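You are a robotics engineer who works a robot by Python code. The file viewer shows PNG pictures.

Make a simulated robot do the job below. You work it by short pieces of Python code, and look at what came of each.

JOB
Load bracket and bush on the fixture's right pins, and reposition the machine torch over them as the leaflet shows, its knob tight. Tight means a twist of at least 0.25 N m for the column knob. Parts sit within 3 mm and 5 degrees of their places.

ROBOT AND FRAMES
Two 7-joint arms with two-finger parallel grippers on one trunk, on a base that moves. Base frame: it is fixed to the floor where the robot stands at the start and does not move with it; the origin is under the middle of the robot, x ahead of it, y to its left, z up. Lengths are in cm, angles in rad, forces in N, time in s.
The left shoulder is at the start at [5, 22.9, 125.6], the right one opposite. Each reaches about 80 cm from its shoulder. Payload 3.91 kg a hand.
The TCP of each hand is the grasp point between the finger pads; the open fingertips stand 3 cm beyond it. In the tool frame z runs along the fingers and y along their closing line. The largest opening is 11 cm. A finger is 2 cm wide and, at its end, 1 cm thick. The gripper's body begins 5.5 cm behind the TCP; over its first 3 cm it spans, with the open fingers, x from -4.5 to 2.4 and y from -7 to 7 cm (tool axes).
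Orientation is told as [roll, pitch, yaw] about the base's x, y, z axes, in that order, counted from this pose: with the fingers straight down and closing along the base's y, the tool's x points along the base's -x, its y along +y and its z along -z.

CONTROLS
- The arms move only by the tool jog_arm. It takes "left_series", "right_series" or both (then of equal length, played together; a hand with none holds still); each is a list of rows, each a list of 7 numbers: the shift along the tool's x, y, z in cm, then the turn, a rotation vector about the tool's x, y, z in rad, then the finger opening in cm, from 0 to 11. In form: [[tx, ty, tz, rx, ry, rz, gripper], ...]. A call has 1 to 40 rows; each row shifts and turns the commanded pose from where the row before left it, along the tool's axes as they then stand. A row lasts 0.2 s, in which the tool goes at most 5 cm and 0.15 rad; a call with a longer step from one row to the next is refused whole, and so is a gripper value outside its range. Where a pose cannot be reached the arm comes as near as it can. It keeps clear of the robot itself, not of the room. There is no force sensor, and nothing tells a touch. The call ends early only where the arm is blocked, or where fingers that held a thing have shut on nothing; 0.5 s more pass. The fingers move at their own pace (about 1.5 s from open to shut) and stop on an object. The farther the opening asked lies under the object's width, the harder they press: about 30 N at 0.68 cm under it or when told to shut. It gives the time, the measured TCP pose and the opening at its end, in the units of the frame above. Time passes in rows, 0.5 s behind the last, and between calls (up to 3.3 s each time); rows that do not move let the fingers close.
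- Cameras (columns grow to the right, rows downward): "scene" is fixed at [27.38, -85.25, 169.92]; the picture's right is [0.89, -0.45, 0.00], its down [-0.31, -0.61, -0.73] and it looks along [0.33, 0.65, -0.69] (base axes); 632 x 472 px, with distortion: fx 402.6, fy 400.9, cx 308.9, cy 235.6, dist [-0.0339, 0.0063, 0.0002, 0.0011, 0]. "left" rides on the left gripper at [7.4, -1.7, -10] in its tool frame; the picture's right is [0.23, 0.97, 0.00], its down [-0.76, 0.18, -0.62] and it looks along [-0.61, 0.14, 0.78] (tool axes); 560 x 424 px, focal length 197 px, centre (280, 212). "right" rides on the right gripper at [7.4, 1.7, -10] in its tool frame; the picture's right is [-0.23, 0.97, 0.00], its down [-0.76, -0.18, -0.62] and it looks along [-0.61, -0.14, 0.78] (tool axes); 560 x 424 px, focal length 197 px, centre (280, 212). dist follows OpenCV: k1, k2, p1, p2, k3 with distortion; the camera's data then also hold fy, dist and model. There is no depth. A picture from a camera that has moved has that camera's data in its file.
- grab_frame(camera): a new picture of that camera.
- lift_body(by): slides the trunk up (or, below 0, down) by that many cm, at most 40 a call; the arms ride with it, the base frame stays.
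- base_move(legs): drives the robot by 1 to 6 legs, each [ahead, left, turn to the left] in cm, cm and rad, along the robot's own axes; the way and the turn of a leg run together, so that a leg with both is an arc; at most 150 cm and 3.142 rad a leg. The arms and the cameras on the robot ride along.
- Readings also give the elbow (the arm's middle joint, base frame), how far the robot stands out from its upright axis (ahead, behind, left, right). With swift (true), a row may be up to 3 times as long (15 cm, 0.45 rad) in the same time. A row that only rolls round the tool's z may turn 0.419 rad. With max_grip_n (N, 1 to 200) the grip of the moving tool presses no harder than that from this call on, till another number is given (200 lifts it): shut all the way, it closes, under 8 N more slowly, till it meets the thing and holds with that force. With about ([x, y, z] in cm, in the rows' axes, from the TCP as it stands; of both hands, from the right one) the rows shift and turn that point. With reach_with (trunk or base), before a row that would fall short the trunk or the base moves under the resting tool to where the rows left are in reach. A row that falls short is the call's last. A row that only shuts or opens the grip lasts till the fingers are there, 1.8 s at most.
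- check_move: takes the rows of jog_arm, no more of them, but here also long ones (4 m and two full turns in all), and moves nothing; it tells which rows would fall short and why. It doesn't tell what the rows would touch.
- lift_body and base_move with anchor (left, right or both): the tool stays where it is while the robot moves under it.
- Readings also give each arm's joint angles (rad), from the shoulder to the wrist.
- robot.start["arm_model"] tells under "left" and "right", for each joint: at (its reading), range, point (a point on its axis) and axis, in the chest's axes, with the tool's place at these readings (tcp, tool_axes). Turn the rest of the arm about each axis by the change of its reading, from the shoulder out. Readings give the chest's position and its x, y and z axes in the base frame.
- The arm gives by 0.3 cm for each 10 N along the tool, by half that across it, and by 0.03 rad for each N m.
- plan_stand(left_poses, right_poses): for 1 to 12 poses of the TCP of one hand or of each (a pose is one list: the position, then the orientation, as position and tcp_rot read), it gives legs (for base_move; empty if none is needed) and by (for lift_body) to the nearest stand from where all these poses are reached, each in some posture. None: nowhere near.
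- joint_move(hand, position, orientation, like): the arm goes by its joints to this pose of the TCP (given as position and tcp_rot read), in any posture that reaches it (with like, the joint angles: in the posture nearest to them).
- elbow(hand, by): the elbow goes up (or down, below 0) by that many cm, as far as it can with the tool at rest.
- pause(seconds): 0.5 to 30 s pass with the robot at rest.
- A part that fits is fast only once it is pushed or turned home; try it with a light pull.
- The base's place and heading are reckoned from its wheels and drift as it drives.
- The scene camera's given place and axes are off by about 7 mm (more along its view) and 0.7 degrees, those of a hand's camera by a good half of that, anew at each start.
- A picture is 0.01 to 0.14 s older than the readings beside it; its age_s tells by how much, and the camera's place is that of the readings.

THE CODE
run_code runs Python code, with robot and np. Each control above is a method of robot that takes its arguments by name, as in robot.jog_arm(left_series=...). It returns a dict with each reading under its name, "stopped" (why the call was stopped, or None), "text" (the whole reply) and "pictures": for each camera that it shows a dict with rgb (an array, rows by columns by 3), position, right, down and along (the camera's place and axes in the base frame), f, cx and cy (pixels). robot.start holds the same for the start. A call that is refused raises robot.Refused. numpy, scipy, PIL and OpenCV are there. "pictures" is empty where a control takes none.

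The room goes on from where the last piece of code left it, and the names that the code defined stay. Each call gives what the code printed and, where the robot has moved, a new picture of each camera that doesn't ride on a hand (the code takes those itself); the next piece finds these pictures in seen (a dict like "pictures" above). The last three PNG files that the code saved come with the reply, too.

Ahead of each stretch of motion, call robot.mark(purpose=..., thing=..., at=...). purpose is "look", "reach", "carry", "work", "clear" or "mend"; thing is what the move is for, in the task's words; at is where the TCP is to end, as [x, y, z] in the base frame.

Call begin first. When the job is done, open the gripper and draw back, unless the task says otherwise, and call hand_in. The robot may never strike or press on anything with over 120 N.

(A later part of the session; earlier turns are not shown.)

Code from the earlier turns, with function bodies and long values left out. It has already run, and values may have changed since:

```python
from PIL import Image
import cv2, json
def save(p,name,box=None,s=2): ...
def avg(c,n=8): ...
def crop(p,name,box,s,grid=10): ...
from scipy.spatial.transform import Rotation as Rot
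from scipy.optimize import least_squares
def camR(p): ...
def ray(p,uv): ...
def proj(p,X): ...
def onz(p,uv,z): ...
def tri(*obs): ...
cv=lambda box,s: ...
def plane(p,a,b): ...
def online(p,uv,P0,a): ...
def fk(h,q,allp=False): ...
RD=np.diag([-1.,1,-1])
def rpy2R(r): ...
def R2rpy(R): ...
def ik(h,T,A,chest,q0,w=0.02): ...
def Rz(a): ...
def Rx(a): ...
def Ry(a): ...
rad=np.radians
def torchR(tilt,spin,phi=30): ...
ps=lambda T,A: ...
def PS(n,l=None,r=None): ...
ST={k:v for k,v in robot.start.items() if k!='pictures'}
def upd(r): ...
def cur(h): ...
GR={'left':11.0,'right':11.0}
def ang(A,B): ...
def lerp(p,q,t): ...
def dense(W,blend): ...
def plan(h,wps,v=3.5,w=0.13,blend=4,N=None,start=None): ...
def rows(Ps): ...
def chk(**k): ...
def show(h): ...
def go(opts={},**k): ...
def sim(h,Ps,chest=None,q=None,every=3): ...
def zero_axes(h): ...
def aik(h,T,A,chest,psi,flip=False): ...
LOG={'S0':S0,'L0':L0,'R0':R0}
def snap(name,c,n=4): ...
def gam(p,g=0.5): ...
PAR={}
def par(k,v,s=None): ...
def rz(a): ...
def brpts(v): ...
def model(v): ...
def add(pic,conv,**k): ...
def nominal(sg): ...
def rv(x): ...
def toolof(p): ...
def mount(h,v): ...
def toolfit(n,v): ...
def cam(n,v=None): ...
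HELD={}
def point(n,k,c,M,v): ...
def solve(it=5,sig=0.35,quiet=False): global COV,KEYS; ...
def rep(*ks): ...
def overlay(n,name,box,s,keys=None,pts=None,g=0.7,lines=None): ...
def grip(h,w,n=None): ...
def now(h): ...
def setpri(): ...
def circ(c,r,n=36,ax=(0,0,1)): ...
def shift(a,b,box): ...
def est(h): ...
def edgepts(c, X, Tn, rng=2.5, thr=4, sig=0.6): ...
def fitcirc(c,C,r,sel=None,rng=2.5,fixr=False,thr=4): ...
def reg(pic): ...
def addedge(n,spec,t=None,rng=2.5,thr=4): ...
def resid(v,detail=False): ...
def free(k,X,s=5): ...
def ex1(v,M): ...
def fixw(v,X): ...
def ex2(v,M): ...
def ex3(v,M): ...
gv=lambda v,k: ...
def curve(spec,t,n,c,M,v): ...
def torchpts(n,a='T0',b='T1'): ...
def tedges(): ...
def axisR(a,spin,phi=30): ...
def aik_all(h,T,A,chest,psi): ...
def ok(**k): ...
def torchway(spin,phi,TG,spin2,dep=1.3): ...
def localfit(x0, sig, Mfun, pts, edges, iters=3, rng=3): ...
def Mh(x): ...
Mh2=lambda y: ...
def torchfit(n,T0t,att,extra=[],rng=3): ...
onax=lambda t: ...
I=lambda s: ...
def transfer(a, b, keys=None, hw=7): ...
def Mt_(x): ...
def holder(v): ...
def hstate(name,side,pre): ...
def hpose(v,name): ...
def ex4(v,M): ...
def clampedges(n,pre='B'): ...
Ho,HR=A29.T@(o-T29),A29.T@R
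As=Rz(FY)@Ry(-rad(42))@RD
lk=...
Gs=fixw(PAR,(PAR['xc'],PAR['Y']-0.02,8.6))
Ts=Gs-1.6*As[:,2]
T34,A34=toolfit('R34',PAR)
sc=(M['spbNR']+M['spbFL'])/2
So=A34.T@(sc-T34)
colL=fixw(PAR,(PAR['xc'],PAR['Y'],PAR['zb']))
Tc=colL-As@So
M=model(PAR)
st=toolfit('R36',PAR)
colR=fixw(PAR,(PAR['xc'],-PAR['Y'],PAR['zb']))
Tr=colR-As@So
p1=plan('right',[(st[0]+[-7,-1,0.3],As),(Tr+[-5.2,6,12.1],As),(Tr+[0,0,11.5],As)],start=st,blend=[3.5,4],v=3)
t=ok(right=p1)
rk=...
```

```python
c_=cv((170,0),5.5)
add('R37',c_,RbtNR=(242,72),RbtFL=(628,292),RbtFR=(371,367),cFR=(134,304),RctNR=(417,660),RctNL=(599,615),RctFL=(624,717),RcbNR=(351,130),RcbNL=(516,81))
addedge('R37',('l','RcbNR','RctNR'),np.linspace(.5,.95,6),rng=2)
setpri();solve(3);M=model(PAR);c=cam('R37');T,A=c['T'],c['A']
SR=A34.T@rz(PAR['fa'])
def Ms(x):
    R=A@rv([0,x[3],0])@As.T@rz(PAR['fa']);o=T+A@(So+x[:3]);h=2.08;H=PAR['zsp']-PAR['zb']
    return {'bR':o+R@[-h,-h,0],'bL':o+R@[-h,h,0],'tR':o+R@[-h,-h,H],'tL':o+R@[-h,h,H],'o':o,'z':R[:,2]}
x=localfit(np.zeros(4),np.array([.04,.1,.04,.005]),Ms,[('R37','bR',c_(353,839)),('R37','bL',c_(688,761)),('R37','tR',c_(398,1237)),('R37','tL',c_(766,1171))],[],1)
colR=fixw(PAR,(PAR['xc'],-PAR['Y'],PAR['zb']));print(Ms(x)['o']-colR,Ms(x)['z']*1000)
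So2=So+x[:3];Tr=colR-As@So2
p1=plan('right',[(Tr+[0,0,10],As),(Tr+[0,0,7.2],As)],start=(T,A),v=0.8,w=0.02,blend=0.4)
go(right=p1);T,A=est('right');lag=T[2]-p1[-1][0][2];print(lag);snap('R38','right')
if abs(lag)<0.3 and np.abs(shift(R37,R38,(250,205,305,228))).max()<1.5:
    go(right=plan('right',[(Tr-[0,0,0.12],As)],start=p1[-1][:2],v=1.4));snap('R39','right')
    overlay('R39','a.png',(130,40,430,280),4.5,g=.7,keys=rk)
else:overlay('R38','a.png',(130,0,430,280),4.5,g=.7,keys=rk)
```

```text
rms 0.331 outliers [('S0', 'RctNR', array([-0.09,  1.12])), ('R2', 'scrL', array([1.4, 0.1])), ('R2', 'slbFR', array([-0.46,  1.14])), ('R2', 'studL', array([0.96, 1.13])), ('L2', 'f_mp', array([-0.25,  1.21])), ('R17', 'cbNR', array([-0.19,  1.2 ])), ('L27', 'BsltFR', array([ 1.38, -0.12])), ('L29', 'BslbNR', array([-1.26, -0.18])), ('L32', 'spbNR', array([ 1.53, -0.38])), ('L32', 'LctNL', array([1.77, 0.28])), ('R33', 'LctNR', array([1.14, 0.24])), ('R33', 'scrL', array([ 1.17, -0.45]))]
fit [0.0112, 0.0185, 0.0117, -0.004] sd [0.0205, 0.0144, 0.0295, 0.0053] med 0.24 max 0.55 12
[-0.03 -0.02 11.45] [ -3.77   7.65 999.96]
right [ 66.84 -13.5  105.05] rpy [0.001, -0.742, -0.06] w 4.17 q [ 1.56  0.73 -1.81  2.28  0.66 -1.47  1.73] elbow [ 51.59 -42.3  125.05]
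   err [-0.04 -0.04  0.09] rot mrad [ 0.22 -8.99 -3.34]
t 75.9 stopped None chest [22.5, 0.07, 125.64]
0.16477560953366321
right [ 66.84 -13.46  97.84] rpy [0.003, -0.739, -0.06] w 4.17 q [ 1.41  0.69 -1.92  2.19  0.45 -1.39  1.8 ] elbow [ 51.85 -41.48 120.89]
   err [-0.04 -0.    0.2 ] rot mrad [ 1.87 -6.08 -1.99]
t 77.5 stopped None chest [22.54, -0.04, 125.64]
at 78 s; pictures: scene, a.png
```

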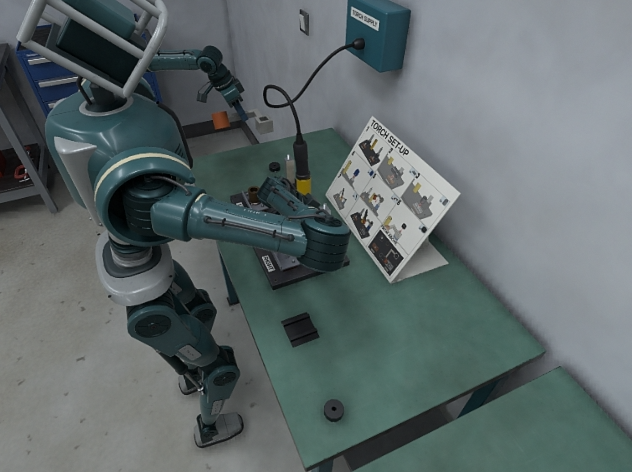

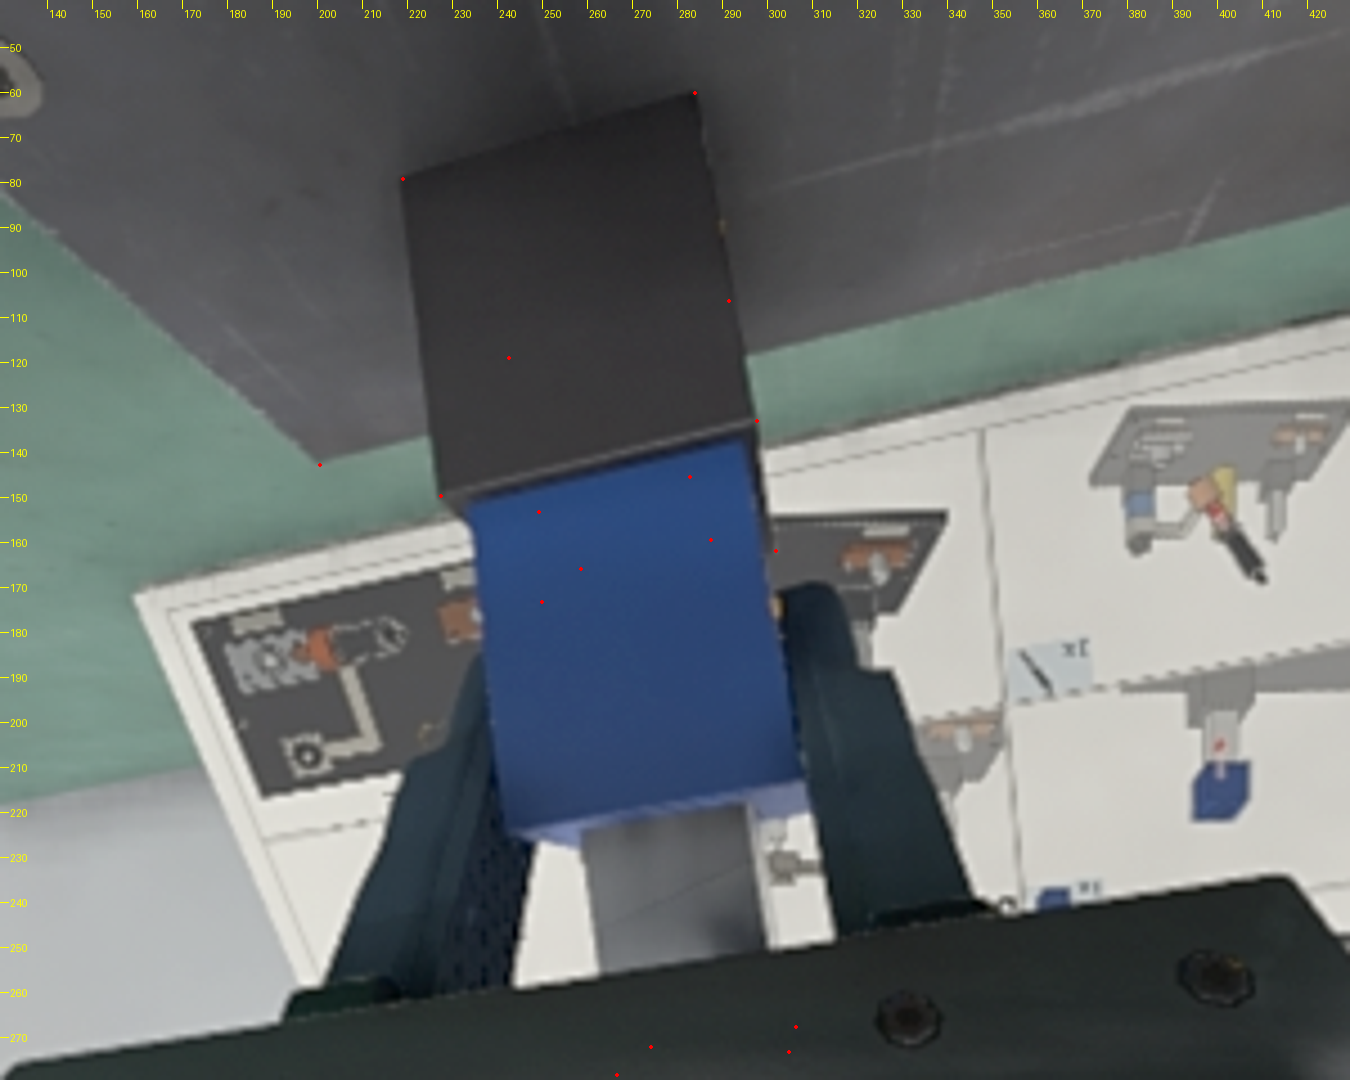

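```python
add('R39',cv((130,40),4.5),RbbNR=(399,177),RbbNL=(696,90),RbtNR=(436,495),RbtNL=(757,419),RbtFL=(773,553),cFR=(316,464))
setpri();solve(3);M=model(PAR);print(M['knobL'],M['knobR'],PAR['fz']-PAR['pt'])
def topview(n,C,half=3.5,px=420,g=.55):
    c=cam(n);t=np.linspace(-half,half,px);X,Y=np.meshgrid(t,t);Pw=np.c_[C[0]-Y.ravel(),C[1]-X.ravel(),np.full(X.size,C[2])]
    u=(proj(c,Pw)-0.5).astype(np.float32);im=cv2.remap(gam(LOG[n],g),u[:,0].reshape(px,px),u[:,1].reshape(px,px),cv2.INTER_CUBIC).copy()
    for r in(0.4,2.0):
        for a in np.linspace(0,2*np.pi,12 if r<1 else 24,endpoint=False):cv2.circle(im,(int(px/2+r/half*px/2*np.cos(a)),int(px/2+r/half*px/2*np.sin(a))),1,(255,0,0),-1)
    cv2.putText(im,n,(5,20),0,.6,(255,255,0));return im
a=np.vstack([np.hstack([topview(n,M['knobL']) for n in['L28','L2','S0']]),np.hstack([topview(n,M['knobR']) for n in['R2','R0','S0']])]);Image.fromarray(a).save('a.png')
for n in LOG:
    if LOG[n]['cam']=='right':
        c=cam(n);u=proj(c,M['knobR'])[0]
        if 0<u[0]<560 and 0<u[1]<424 and (M['knobR']-c['position'])@c['along']>0:print(n,u)
crop(gam(R37,.8),'b.png',(180,125,245,215),12)
```

```text
rms 0.331 outliers [('S0', 'RctNR', array([-0.09,  1.13])), ('R2', 'scrL', array([1.4 , 0.11])), ('R2', 'slbFR', array([-0.46,  1.14])), ('R2', 'studL', array([0.96, 1.14])), ('L2', 'f_mp', array([-0.26,  1.2 ])), ('R17', 'cbNR', array([-0.19,  1.19])), ('L27', 'RctFL', array([-1.1 ,  0.43])), ('L27', 'BsltFR', array([ 1.38, -0.12])), ('L29', 'BslbNR', array([-1.26, -0.18])), ('L32', 'spbNR', array([ 1.54, -0.37])), ('L32', 'LctNL', array([1.77, 0.28])), ('R33', 'LctNR', array([1.14, 0.24])), ('R33', 'scrL', array([ 1.18, -0.44]))]
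[71.78 31.02 88.25] [ 47.49 -56.01  88.27] 86.16917228195673
R0 [149.19 171.42]
R2 [84.5 80.6]
at 78 s; pictures: a.png, b.png
```

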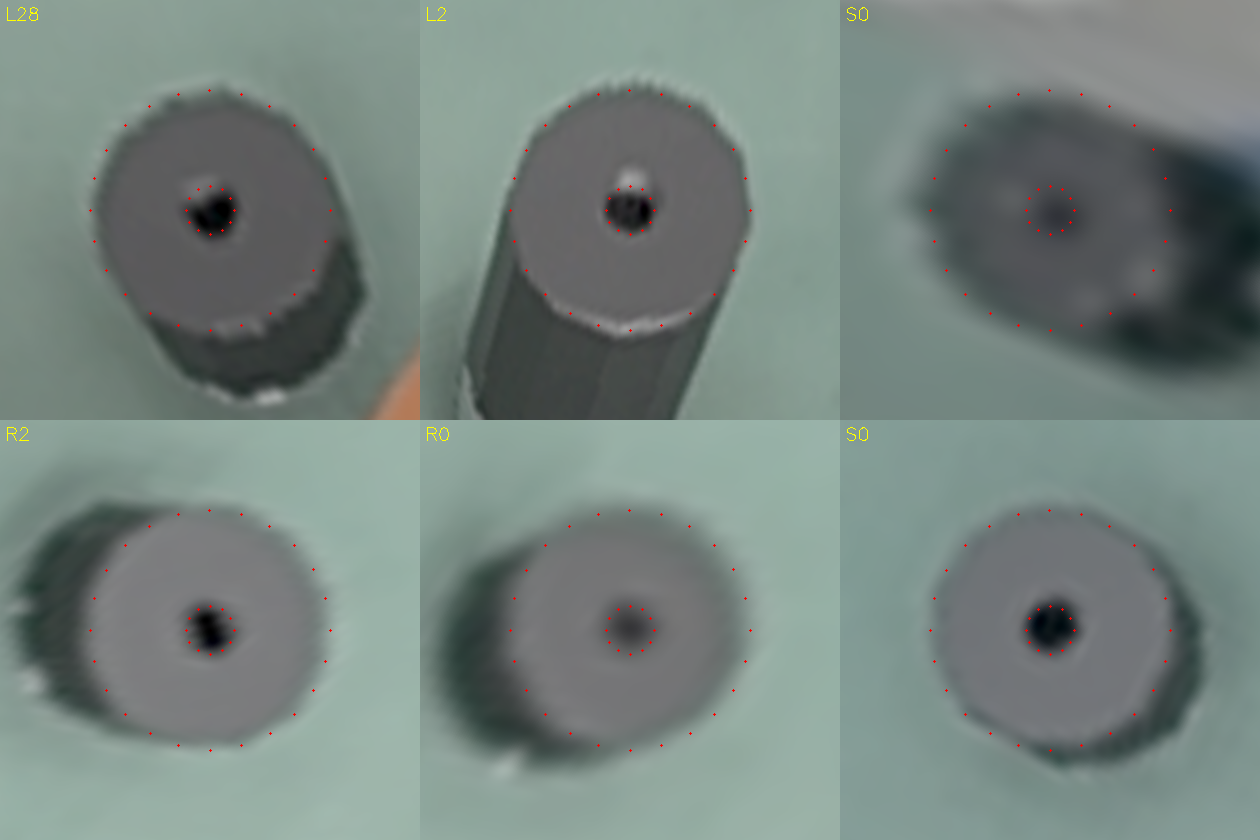

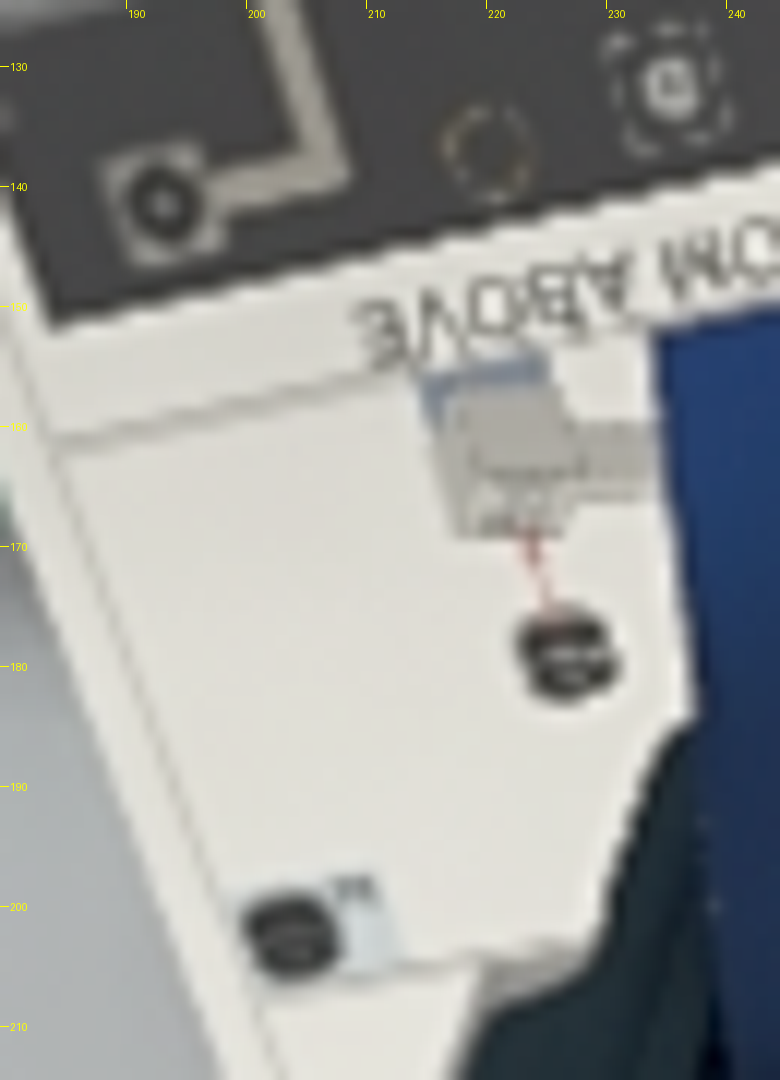

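```python
GR['right']=6.0
stR=(Tr-[0,0,0.12],As);Ak=Rz(rad(100))@RD;Tk=np.r_[M['knobR'][:2],96.0]
pr=plan('right',[(stR[0]-7.5*As[:,2],As),(Tk+[2,3,5],lerp((Tk,As,0),(Tk,Ak,0),0.95)[1],6.6),(Tk,Ak,6.6)],start=stR,blend=[2.5,3],v=3.2)
stL=est('left');onR=fixw(PAR,(PAR['xc'],-PAR['Y'],PAR['zh']));Rn=rz(PAR['fa']);An=Rn@HR.T;TnR=onR-An@Ho;print(TnR)
pl=plan('left',[([58.8,24,109.8],An),([58.8,-2.5,109.8],An),(TnR+[0,0,6.6],An)],start=stL,blend=[5,3],v=2.6)
pl=[pl[0]]*9+pl;n=max(len(pl),len(pr));print(len(pl),len(pr))
pr+= [pr[-1]]*(n-len(pr));pl+=[pl[-1]]*(n-len(pl))
t=ok(left=pl+[(TnR,An,0)],right=pr+[(Tk-[0,0,6.4],Ak,6)]);print(t)
if t.startswith('every'):
    robot.mark(purpose='clear',thing='blue spacer',at=list(map(float,stR[0]-7.5*As[:,2])))
    grip('right',6.0);snap('R40','right')
    robot.mark(purpose='carry',thing='torch holder arm',at=list(map(float,TnR)))
    go(left=pl,right=pr);snap('L41','left');snap('R41','right');snap('S41','scene')
    c=cam('L41');Hh=holder(PAR)
    overlay('L41','a.png',(30,0,330,250),5,g=.7,keys=rk,pts=[c['T']+c['A']@(Ho+HR@np.array(Hh[k])) for k in Hh if k[:2]=='sl'])
    overlay('S41','b.png',(260,140,360,270),9,g=.7,keys=rk,pts=[c['T']+c['A']@(Ho+HR@np.array(Hh[k])) for k in Hh if k[:2]=='sl'])
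    overlay('R41','c.png',(200,100,360,240),6,g=.6,pts=circ(M['knobR'],2.0))
```

```text
[ 63.37  -4.77 102.25]
29 21
right hand would fall short: row 6, 7, 8, 9 (row 6: joint 4 at its end (1 is at the shoulder); short by 3.0 cm and 0.122 rad; another posture of the arm reaches the last pose; with reach_with the robot looks for a place from which the rows are in reach)
at 78 s; pictures: scene
```

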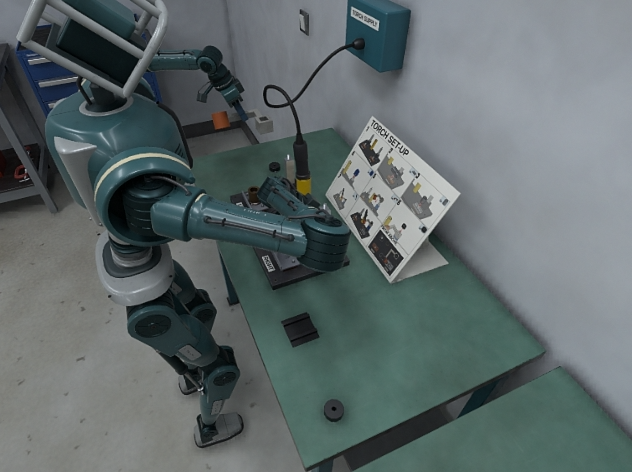

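```python
pr=plan('right',[(stR[0]-7.5*As[:,2],As),([61,-33,103],lerp((Tk,As,0),(Tk,Ak,0),0.5)[1],6.3),(Tk+[2,2.5,4],lerp((Tk,As,0),(Tk,Ak,0),0.97)[1],6.6),(Tk,Ak,6.6)],start=stR,blend=[2.5,12,3],v=3.2)
pl=plan('left',[([58.8,24,109.8],An),([58.8,-2.5,109.8],An),(TnR+[0,0,6.6],An)],start=stL,blend=[5,3],v=2.6)
pl=[pl[0]]*8+pl;n=max(len(pl),len(pr));print(len(pl),len(pr))
pr+= [pr[-1]]*(n-len(pr));pl+=[pl[-1]]*(n-len(pl))
t=ok(left=pl+[(TnR,An,0)],right=pr+[(Tk-[0,0,6.4],Ak,6)]);print(t)
if t.startswith('every'):
    robot.mark(purpose='clear',thing='blue spacer',at=list(map(float,stR[0]-7.5*As[:,2])))
    grip('right',6.0);snap('R40','right')
    robot.mark(purpose='carry',thing='torch holder arm',at=list(map(float,TnR)))
    go(left=pl,right=pr);snap('L41','left');snap('R41','right');snap('S41','scene')
    c=cam('L41');Hh=holder(PAR)
    overlay('L41','a.png',(30,0,330,250),5,g=.7,keys=rk,pts=[c['T']+c['A']@(Ho+HR@np.array(Hh[k])) for k in Hh if k[:2]=='sl'])
    overlay('S41','b.png',(260,140,360,270),9,g=.7,keys=rk,pts=[c['T']+c['A']@(Ho+HR@np.array(Hh[k])) for k in Hh if k[:2]=='sl'])
    overlay('R41','c.png',(200,100,360,240),6,g=.6,pts=circ(M['knobR'],2.0))
```

```text
28 21
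every row is in reach
right [ 66.62 -13.44  97.83] rpy [0.004, -0.738, -0.058] w 5.99 q [ 1.41  0.69 -1.92  2.19  0.45 -1.4   1.8 ] elbow [ 52.   -41.34 120.85]
t 78.3 None
left [ 63.5   -4.74 109.03] rpy [0.0, -0.384, -0.054] w 1.79 q [ 1.53  0.15 -1.5   1.86  1.17 -1.67  1.62] elbow [ 58.23  25.73 124.33]
   err [0.13 0.03 0.18] rot mrad [-3.03 -0.3   0.08]
right [ 47.17 -55.95  96.09] rpy [-0.002, -0.004, 1.74] w 6.55 q [ 1.76  1.94 -2.02  1.85  1.43 -1.32 -1.8 ] elbow [ 18.43 -52.31 122.86]
   err [-0.32  0.06  0.09] rot mrad [ 4.28 -1.29 -5.33]
t 84.1 stopped None chest [22.41, 0.05, 125.5]
at 84 s; pictures: scene, a.png, b.png, c.png
```

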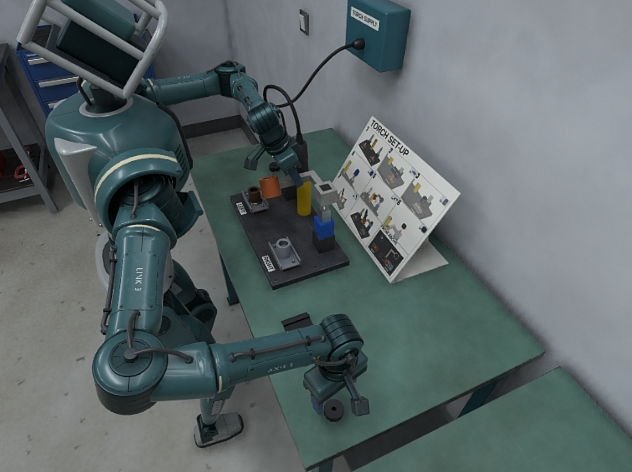

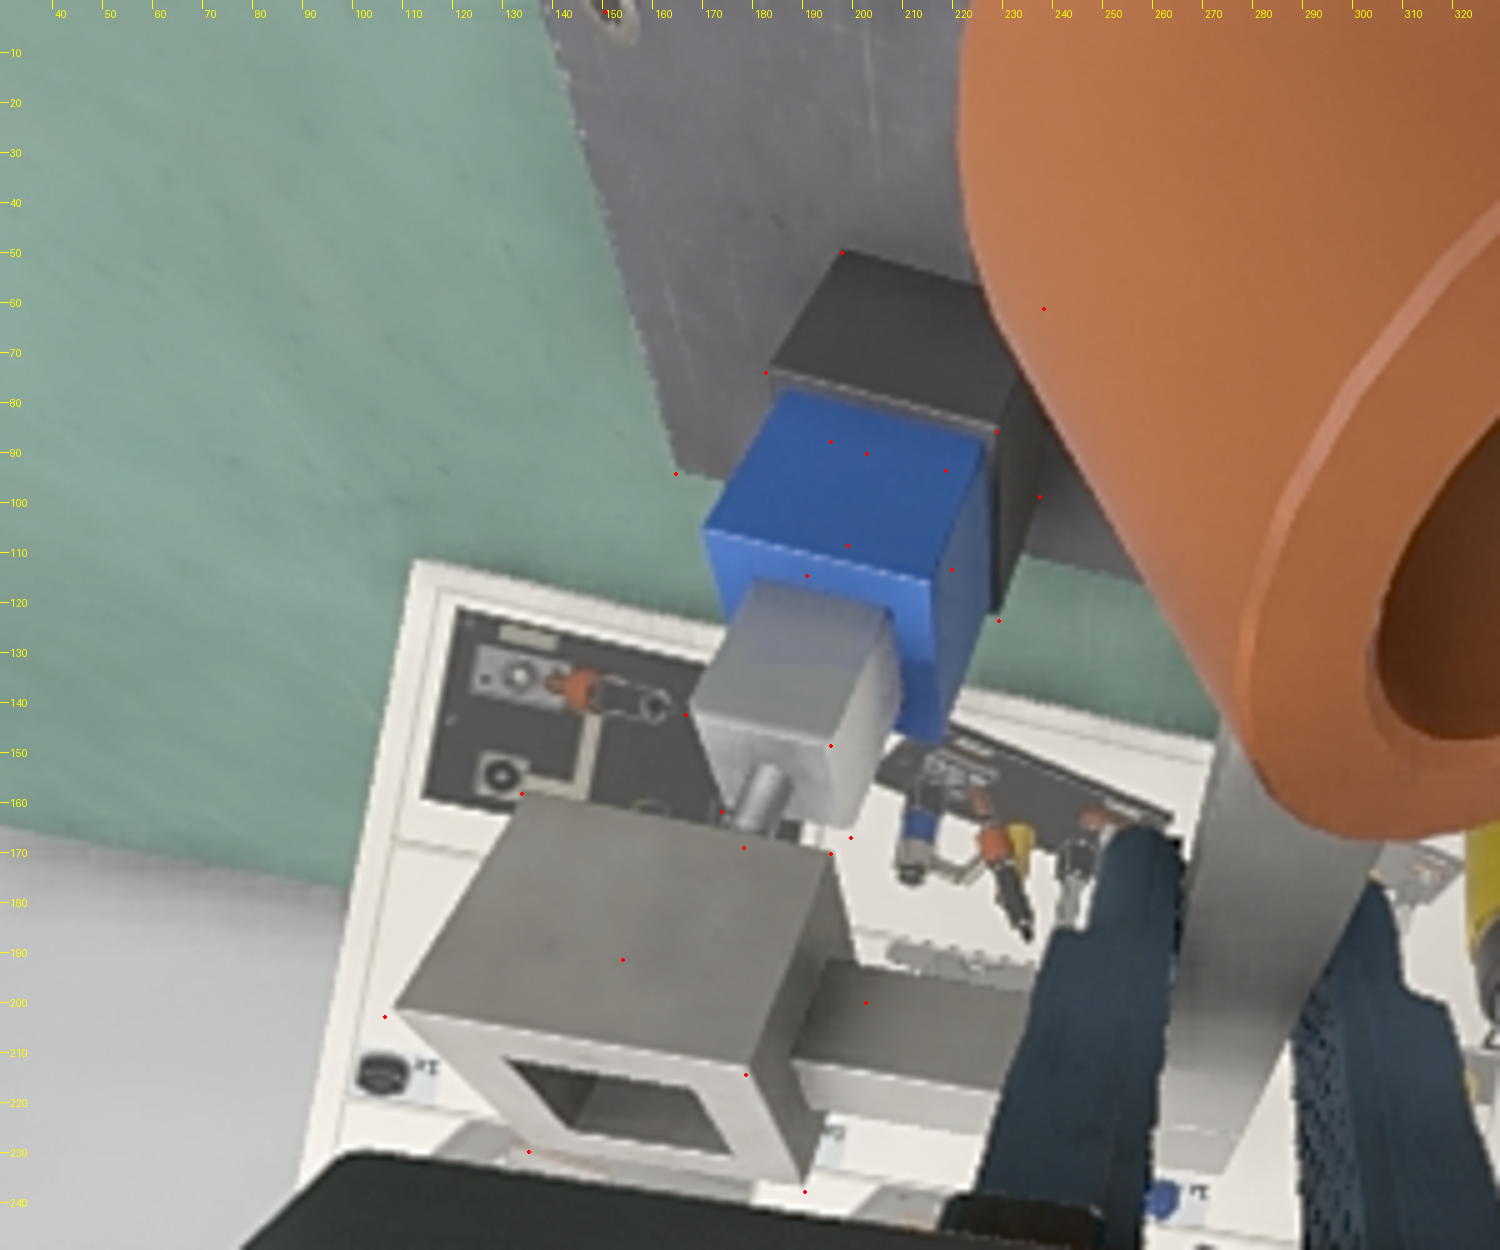

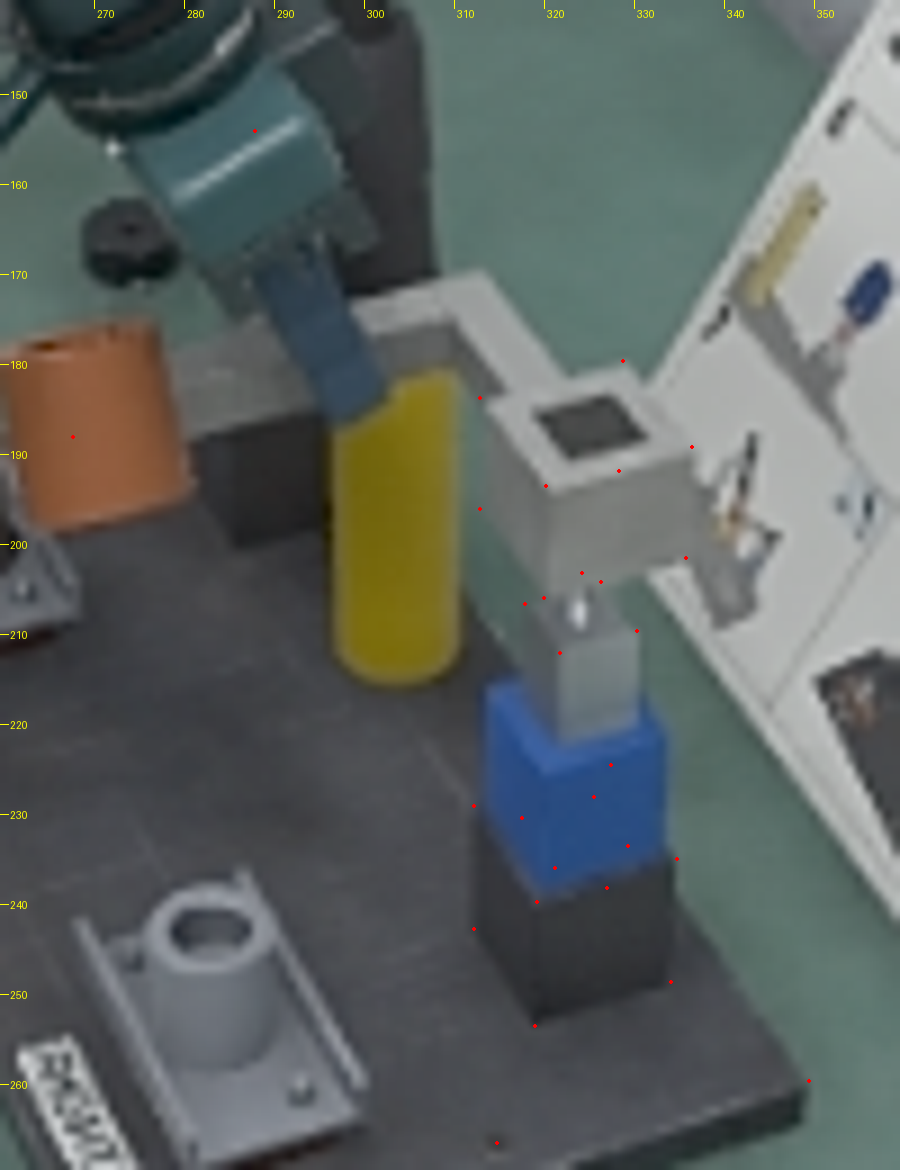

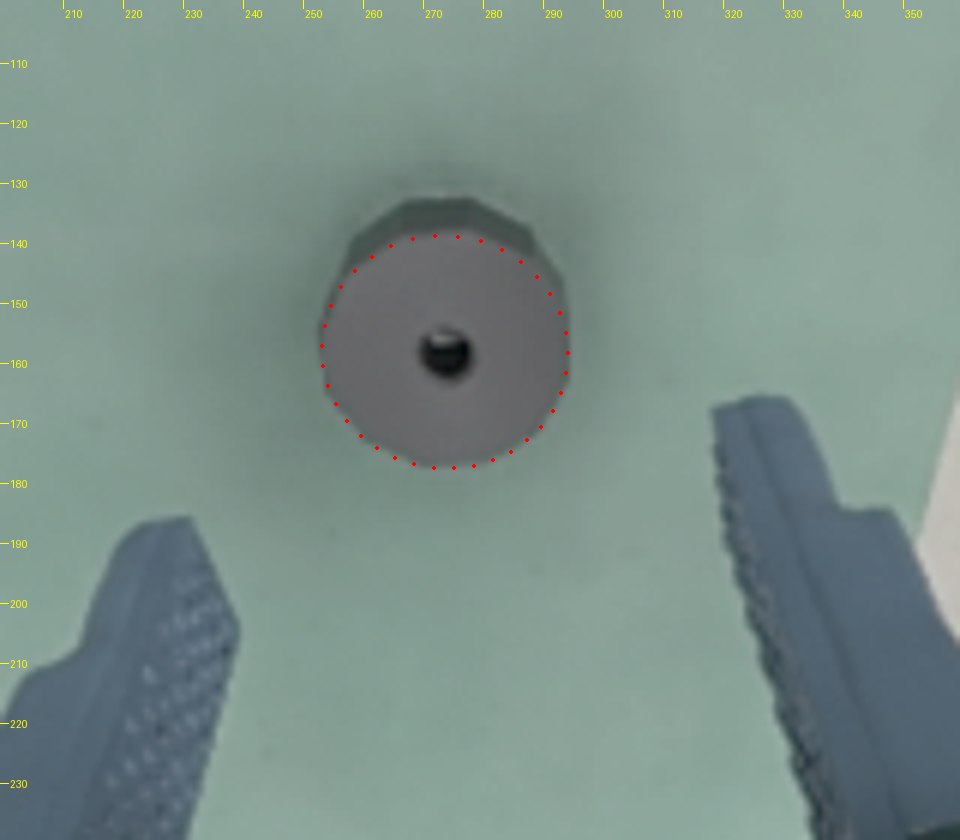

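```python
for i in range(6):par('HH%d'%i,0,[.1,.04,.1,.008,.02,.008][i])
def heldH(v):
    H=holder(v);R=rv([v['HH%d'%i] for i in(3,4,5)]);g0=np.array([0,0,1.7])
    X=(np.array(list(H.values()))@HR.T+Ho-g0)@R.T+g0+[v['HH%d'%i] for i in range(3)]+[0,0.04,0];return dict(zip(H,X))
HELD['H']=heldH
c_=cv((30,0),5)
add('L41',c_,RbbNR=(844,247),RbtNR=(767,366),RbtNL=(997,425),RbtFL=(999,615),cFR=(677,472),RctNR=(688,708),RctNL=(832,740),RctFL=(851,830))
add('L41',c_,**{'H:slbNR':(523,791),'H:slbNL':(832,850),'H:sltNR':(392,1007),'H:sltNL':(748,1066),'H:sltFL':(804,1184),'H:armElbowOut':(1224,1175),'H:shI':(789,1060),'H:shIB':(827,957)})
add('L32',cv((0,0),3.3),**{'H:slbNR':(444,522),'H:slbNL':(648,561),'H:sltNR':(358,665),'H:sltNL':(593,703),'H:sltFL':(630,782),'H:sltFR':(451,755),'H:armElbowOut':(907,776)})
clampedges('L41','H:')
setpri();solve(4);M=model(PAR);rep(*['HH%d'%i for i in range(6)])
T,A=toolfit('L41',PAR);Hd=heldH(PAR);HR2=rv([PAR['HH%d'%i] for i in(3,4,5)])@HR;Ho2=Hd['top']
onR=fixw(PAR,(PAR['xc'],-PAR['Y'],PAR['zh']));Rn=rz(PAR['fa'])
for n in['L31','L41']:
    T,A=toolfit(n,PAR);ref=fixw(PAR,(PAR['xc'],PAR['Y']*(1 if n=='L31' else -1),PAR['zh']))
    print(n,T+A@Hd['top']-ref,T+A@Hd['bot']-ref,1000*Rot.from_matrix(A@HR2@Rn.T).as_rotvec())
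```

```text
rms 0.333 outliers [('S0', 'RctNR', array([-0.09,  1.14])), ('R2', 'scrL', array([1.42, 0.12])), ('R2', 'slbFR', array([-0.43,  1.19])), ('R2', 'studL', array([0.96, 1.13])), ('L2', 'f_mp', array([-0.28,  1.21])), ('R17', 'cbNR', array([-0.18,  1.21])), ('L27', 'RctFL', array([-1.18,  0.41])), ('L27', 'BsltFR', array([1.24, 0.04])), ('L28', 'BslbNR', array([-1.48, -0.01])), ('L29', 'BslbNR', array([-1.83,  0.03])), ('L32', 'spbNR', array([ 1.6 , -0.35])), ('L32', 'LctNL', array([1.83, 0.28])), ('R33', 'LctNR', array([1.2 , 0.24])), ('R33', 'scrL', array([ 1.24, -0.47])), ('R36', 'LctFL', array([ 0.64, -1.14]))]
HH0=0.043(0.034) HH1=-0.054(0.015) HH2=0.084(0.042) HH3=-0.005(0.003) HH4=-0.000(0.003) HH5=-0.001(0.002)
L31 [-0.08  0.12  2.5 ] [-0.09  0.11 -1.4 ] [-1.93  1.22  1.27]
L41 [0.09 0.03 6.67] [0.09 0.03 2.76] [1.09 0.02 1.56]
at 84 s; pictures: none, as the robot has not moved
```

```python
T,A=toolfit('L41',PAR);d=np.array([-0.11,0.0,0])
robot.mark(purpose='carry',thing='torch holder arm',at=list(map(float,T+d-[0,0,6.8])))
p1=plan('left',[(T+d-[0,0,1.2],None),(T+d-[0,0,3.9],None)],start=(T,A),v=0.7,blend=0.4)
go(left=p1);T1,A1=est('left');sl=T1+A1@Hd['top']-onR;print(sl,'expected',6.67-3.9);snap('L42','left')
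if abs(sl[2]-2.77)<0.3 and np.abs(shift(L41,L42,(168,203,190,225))).max()<1.5:
    go(left=plan('left',[(T+d-[0,0,6.85],None)],start=p1[-1][:2],v=0.9));snap('L43','left');snap('S43','scene')
    T1,A1=est('left');print(T1+A1@Hd['top']-onR)
    overlay('L43','a.png',(60,0,460,280),3.8,g=.7,keys=rk)
else:overlay('L42','a.png',(60,0,460,280),3.8,g=.7,keys=rk)
```

```text
left [ 63.27  -4.73 105.31] rpy [-0.006, -0.387, -0.052] w 1.79 q [ 1.47  0.16 -1.56  1.87  1.09 -1.62  1.64] elbow [ 58.43  25.67 122.15]
   err [-0.08 -0.01  0.2 ] rot mrad [-5.69 -3.51  1.53]
t 86.0 stopped None chest [22.42, 0.05, 125.5]
[-0.06  0.01  3.02] expected 2.77
left [ 63.33  -4.79 102.31] rpy [-0.003, -0.389, -0.052] w 1.79 q [ 1.42  0.15 -1.6   1.85  1.02 -1.59  1.65] elbow [ 57.86  25.73 120.64]
   err [-0.02 -0.07  0.15] rot mrad [-3.02 -5.66  2.66]
t 87.3 stopped None chest [22.42, 0.05, 125.5]
[-0.02  0.02  0.01]
at 87 s; pictures: scene, a.png
```

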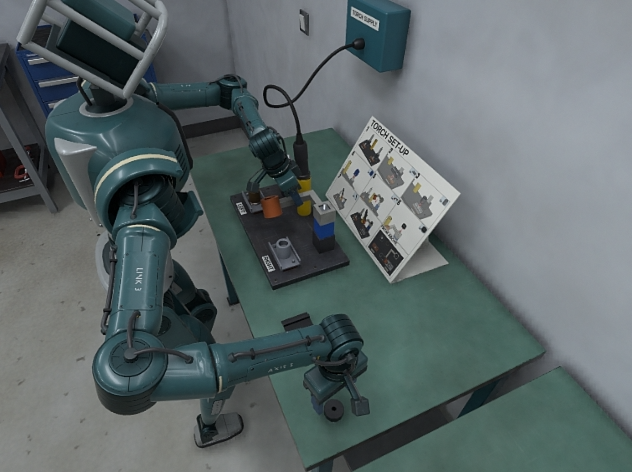

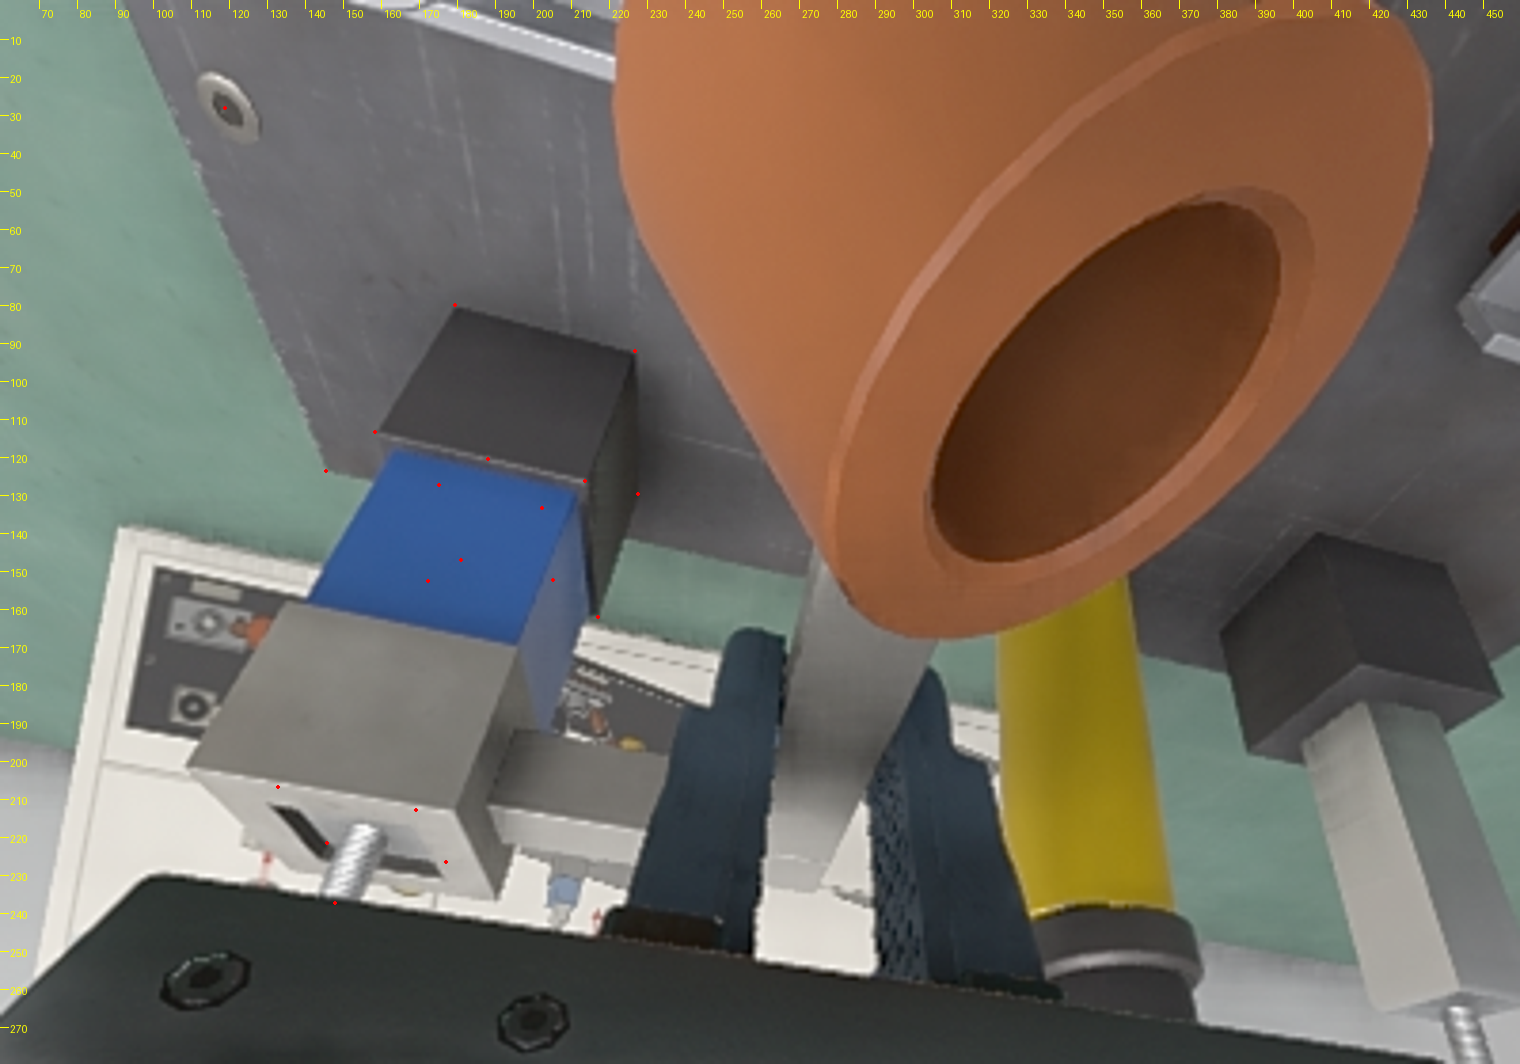

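```python
add('L43',cv((60,0),3.8),RbbNR=(457,305),RbbNL=(637,353),RbtNR=(376,433),RbtNL=(588,483),RbtFL=(597,620),cFR=(326,471),scrR=(228,108),LbbNR=(1318,531),LbbNL=(1446,562),LbbFR=(1219,633),LbtNR=(1362,664),LbtNL=(1506,697),LbtFR=(1248,754))
setpri();solve(3);M=model(PAR);ch=ST['chest position']
T43,A43=toolfit('L43',PAR);Hd=heldH(PAR);C0=T43+A43@Hd['C0'];aC=A43@(Hd['C1']-Hd['C0']);print(C0,aC,T43+A43@Hd['top']-onR)
psis=rad(np.arange(-45,46,15))
def marg(h,T,A):
    ms=[(aik(h,T,A,ch,p) or (0,-9))[1] for p in psis];i=np.argmax(ms);return '%5.2f(%d,%3d)'%(ms[i],sum(np.array(ms)>0.03),np.degrees(psis[i]))
for h,spins in [('left',[-75,-65,-55,-45]),('right',[0,15,30,45,60])]:
  for TG in(4.4,8.5):
    for spin in spins:
        A=axisR(aC,spin);g1=C0+TG*aC-1.4*A[:,2];Av=axisR([0,0,1.],spin-10);g0=M['tube']+[0,0,TG]-1.4*Av[:,2]
        print(h,TG,spin,*[marg(h,T,AA) for T,AA in [(g0-7*Av[:,2],Av),(g0,Av),(g0+[0,0,16.5],Av),(g1+14.5*aC,A),(g1,A),(g1-6*A[:,2],A)]])
```

```text
rms 0.331 outliers [('S0', 'RctNR', array([-0.09,  1.11])), ('R2', 'scrL', array([1.39, 0.1 ])), ('R2', 'slbFR', array([-0.45,  1.18])), ('R2', 'studL', array([0.94, 1.15])), ('L2', 'f_mp', array([-0.31,  1.16])), ('R17', 'cbNR', array([-0.19,  1.19])), ('L27', 'RctFL', array([-1.13,  0.43])), ('L27', 'BsltFR', array([1.27, 0.02])), ('L28', 'BslbNR', array([-1.4 , -0.02])), ('L29', 'BslbNR', array([-1.71,  0.01])), ('L32', 'spbNR', array([ 1.53, -0.37])), ('L32', 'LctNL', array([1.79, 0.29])), ('R33', 'LctNR', array([1.17, 0.23])), ('R33', 'scrL', array([ 1.16, -0.49])), ('R36', 'LctFL', array([ 0.64, -1.1 ]))]
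[ 56.4   -3.39 102.83] [0.02 0.5  0.86] [-0.06  0.04  0.02]
left 4.4 -75  0.83(5,-29)  0.94(6,-29)  0.80(6,-29)  0.28(6,-45)  0.47(3,-45)  0.43(5,-45)
left 4.4 -65  0.72(6,-45)  0.80(6,-45)  0.78(6,-14)  0.17(6,-45)  0.38(6,-45)  0.30(4,-45)
left 4.4 -55  0.56(6,-14)  0.69(7,  0)  0.66(7,-29)  0.07(5,-45)  0.29(6,-45)  0.18(6,-45)
left 4.4 -45  0.42(6,-45)  0.59(7,-29)  0.56(7,-45) -0.02(0,-45)  0.22(6,  0)  0.08(5,-45)
left 8.5 -75  0.79(5,-29)  0.90(6,-29)  0.76(6,-29)  0.27(6,-45)  0.39(5,-45)  0.37(5,-45)
left 8.5 -65  0.71(6,-45)  0.77(6,-45)  0.82(6,-29)  0.16(6, 45)  0.29(5,-45)  0.23(5,-14)
left 8.5 -55  0.54(6,  0)  0.65(6,-45)  0.70(6,-29)  0.06(7,-45)  0.20(6,-29)  0.11(5,-45)
left 8.5 -45  0.40(7,-45)  0.55(7,-45)  0.61(6,  0) -0.03(0,-45)  0.12(6,-45) -0.01(0,-45)
right 4.4 0  0.18(3, 29)  0.27(7, 14)  0.33(3, 29)  0.01(0, 45)  0.01(0, 29) -0.07(0, 29)
right 4.4 15  0.35(7, 29)  0.46(7, 14)  0.52(6, 29)  0.16(2, 45)  0.19(2, 29)  0.09(2, 29)
right 4.4 30  0.32(7,-45)  0.56(7,-45)  0.54(7, 29)  0.35(3, 29)  0.21(4, 14)  0.09(3, 29)
right 4.4 45  0.27(7,-29)  0.53(7,  0)  0.50(7,  0)  0.41(5, 14)  0.16(7, 45)  0.03(0,-14)
right 4.4 60  0.33(7,-45)  0.56(7,-45)  0.54(7,-29)  0.43(6, 45)  0.19(7,-45)  0.07(6,  0)
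right 8.5 0  0.22(3, 29)  0.29(6, 29)  0.35(3, 45)  0.01(0, 45) -0.01(0, 29) -0.10(0, 29)
right 8.5 15  0.39(4, 29)  0.44(7, 14)  0.54(5, 29)  0.16(2, 45)  0.19(2, 29)  0.07(2, 29)
right 8.5 30  0.30(7,-14)  0.52(7,  0)  0.58(7, 14)  0.32(3, 29)  0.25(4, 29)  0.16(3, 45)
right 8.5 45  0.25(7, 45)  0.49(7,-45)  0.55(7,  0)  0.47(4, 29)  0.21(6, 45)  0.10(4,  0)
right 8.5 60  0.31(7,-29)  0.53(7,-45)  0.58(7,-14)  0.54(6, 14)  0.23(7,-29)  0.14(6, 45)
at 87 s; pictures: none, as the robot has not moved
```

```python
def fitpoly(c,C,ap=2.0,a0=None,sel=None,verbose=True):
    C=np.array(C,float);th=np.linspace(0,2*np.pi,180,endpoint=False)
    if sel is not None:th=th[[sel(t) for t in th]]
    D=np.c_[np.cos(th),np.sin(th),0*th];E=edgepts(c,C+(ap+0.03)*D,np.cross([0,0,1],D),2.5,2.0);Q=np.array([onz(c,e[1],C[2]) for e in E])[:,:2]
    def f(p):
        d=Q-p[:2];a=(np.arctan2(d[:,1],d[:,0])-p[3]+np.pi/12)%(np.pi/6)-np.pi/12;return np.linalg.norm(d,axis=1)*np.cos(a)-p[2]
    ss=[least_squares(f,[C[0],C[1],ap,a],loss='cauchy',f_scale=0.02) for a in np.arange(6)*np.pi/36];s=min(ss,key=lambda s:s.cost)
    if verbose:print('poly',s.x[:3],'flat normal deg',round(np.degrees(s.x[3])%30,1),len(Q),np.median(np.abs(s.fun)).round(3))
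    return s.x
add('R41',cv((200,100),6),knobR=(446,353));setpri();solve(3);M=model(PAR);c=cam('R41');print(M['knobR'])
x=fitpoly(c,M['knobR']);fitpoly(cam('S0'),M['knobR'])
yk=np.degrees(x[3])%30+90;yk+=30*round((110-yk)/30);print(yk)
Image.fromarray(topview('R41',np.r_[x[:2],M['knobR'][2]],px=700)).save('a.png')
Ak=Rz(rad(yk))@RD;Tk=np.r_[x[:2],86.17+0.55+3.0]
pr=plan('right',[(Tk+[0,0,3],Ak,6.0),(Tk,Ak,5.6)],start=(c['T'],c['A']),v=1.8,blend=2)
GR['left']=4.0;Al=Rz(rad(-62))@Ry(-rad(45))@RD;Tl=np.array([54.5,21,103.5])
pl=plan('left',[(T43-5.3*A43[:,2],None),([59,9,107.5],lerp((Tl,A43,0),(Tl,Al,0),0.45)[1],6),(Tl,Al,8)],start=(T43,A43),blend=[2,6],v=3)
n=max(len(pl),len(pr));pr=[pr[0]]*(n-len(pr))+pr
t=ok(left=pl,right=pr);print(t)
if t.startswith('every'):
    robot.mark(purpose='clear',thing='torch holder arm',at=list(map(float,Tl)))
    grip('left',4.0);snap('L44','left')
    robot.mark(purpose='reach',thing='column knob',at=list(map(float,Tk)))
    go(left=pl,right=pr);snap('L45','left');snap('R45','right');snap('S45','scene')
    overlay('R45','b.png',(200,120,360,260),6,g=.6,pts=circ(M['knobR'],2.0));save(gam(L45,.7),'c.png',None,2.5)
```

```text
rms 0.331 outliers [('S0', 'RctNR', array([-0.09,  1.11])), ('R2', 'scrL', array([1.39, 0.11])), ('R2', 'slbFR', array([-0.45,  1.18])), ('R2', 'studL', array([0.94, 1.16])), ('L2', 'f_mp', array([-0.31,  1.17])), ('R17', 'cbNR', array([-0.18,  1.18])), ('L27', 'RctFL', array([-1.12,  0.43])), ('L27', 'BsltFR', array([1.27, 0.02])), ('L28', 'BslbNR', array([-1.4 , -0.02])), ('L29', 'BslbNR', array([-1.71,  0.01])), ('L32', 'spbNR', array([ 1.53, -0.37])), ('L32', 'LctNL', array([1.79, 0.29])), ('R33', 'LctNR', array([1.17, 0.23])), ('R33', 'scrL', array([ 1.16, -0.49])), ('R36', 'LctFL', array([ 0.64, -1.11]))]
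[ 47.48 -56.07  88.2 ]
poly [ 47.5  -56.02   2.03] flat normal deg 0.1 174 0.014
poly [ 47.53 -56.11   2.07] flat normal deg 29.4 156 0.021
120.13835097526785
left hand would fall short: row 9, 10, 11, 12, 13 (row 9: joint 4 at its end (1 is at the shoulder); short by 1.6 cm and 0.07 rad; another posture of the arm reaches the last pose; with reach_with the robot looks for a place from which the rows are in reach)
at 87 s; pictures: scene, a.png
```

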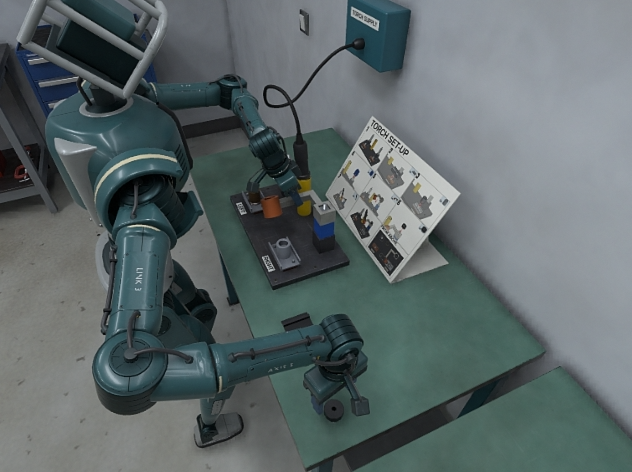

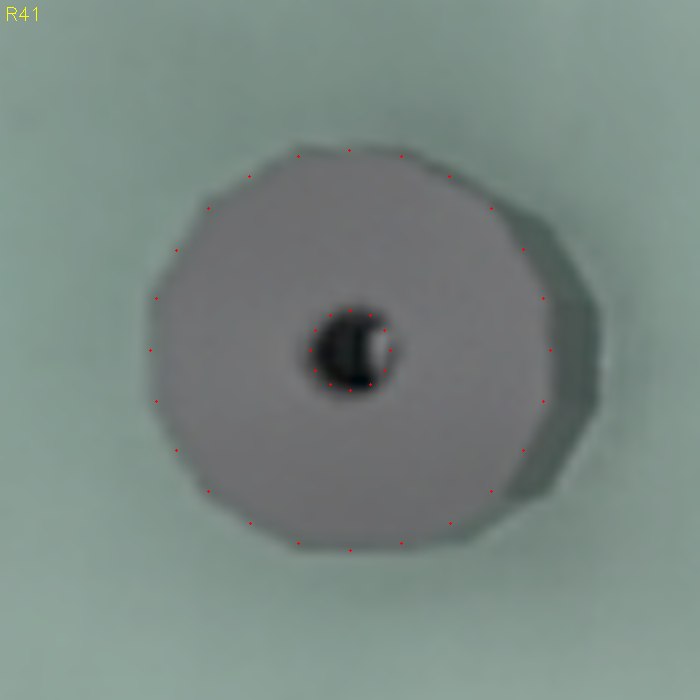

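```python
Al=Rz(rad(-72))@Ry(-rad(42))@RD;Tl=np.array([56.5,22,103.])
pl=plan('left',[(T43-5.0*A43[:,2],None),([60.5,9,106.3],lerp((Tl,A43,0),(Tl,Al,0),0.45)[1],6),(Tl,Al,8)],start=(T43,A43),blend=[2,6],v=3)
pr=plan('right',[(Tk+[0,0,3],Ak,6.0),(Tk,Ak,5.6)],start=(c['T'],c['A']),v=1.8,blend=2)
n=max(len(pl),len(pr));pr=[pr[0]]*(n-len(pr))+pr
t=ok(left=pl,right=pr);print(t)
if t.startswith('every'):
    robot.mark(purpose='clear',thing='torch holder arm',at=list(map(float,Tl)))
    grip('left',4.0);snap('L44','left')
    robot.mark(purpose='reach',thing='column knob',at=list(map(float,Tk)))
    go(left=pl,right=pr);snap('L45','left');snap('R45','right');snap('S45','scene')
    overlay('R45','b.png',(200,120,360,260),6,g=.6,pts=circ(M['knobR'],2.0));save(gam(L45,.7),'c.png',None,2.5)
```

```text
every row is in reach
left [ 63.12  -4.65 102.2 ] rpy [-0.003, -0.389, -0.052] w 3.98 q [ 1.42  0.16 -1.61  1.86  1.02 -1.59  1.65] elbow [ 57.86  25.73 120.64]
t 88.1 None
left [ 56.34  22.05 103.06] rpy [0.001, -0.732, -1.254] w 7.82 q [ 1.32  1.52 -1.65  2.3   1.8  -0.71 -0.7 ] elbow [ 30.83  53.93 124.82]
   err [-0.16  0.05  0.06] rot mrad [ 1.22 -0.38  3.31]
right [ 47.6  -55.9   89.59] rpy [0.002, -0.002, 2.097] w 5.57 q [ 1.69  1.81 -2.22  1.74  1.44 -1.06 -2.13] elbow [ 21.8  -53.57 123.57]
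   err [ 0.1   0.12 -0.13] rot mrad [0.73 2.73 0.19]
t 91.1 stopped None chest [22.41, 0.1, 125.53]
at 91 s; pictures: scene, b.png, c.png
```

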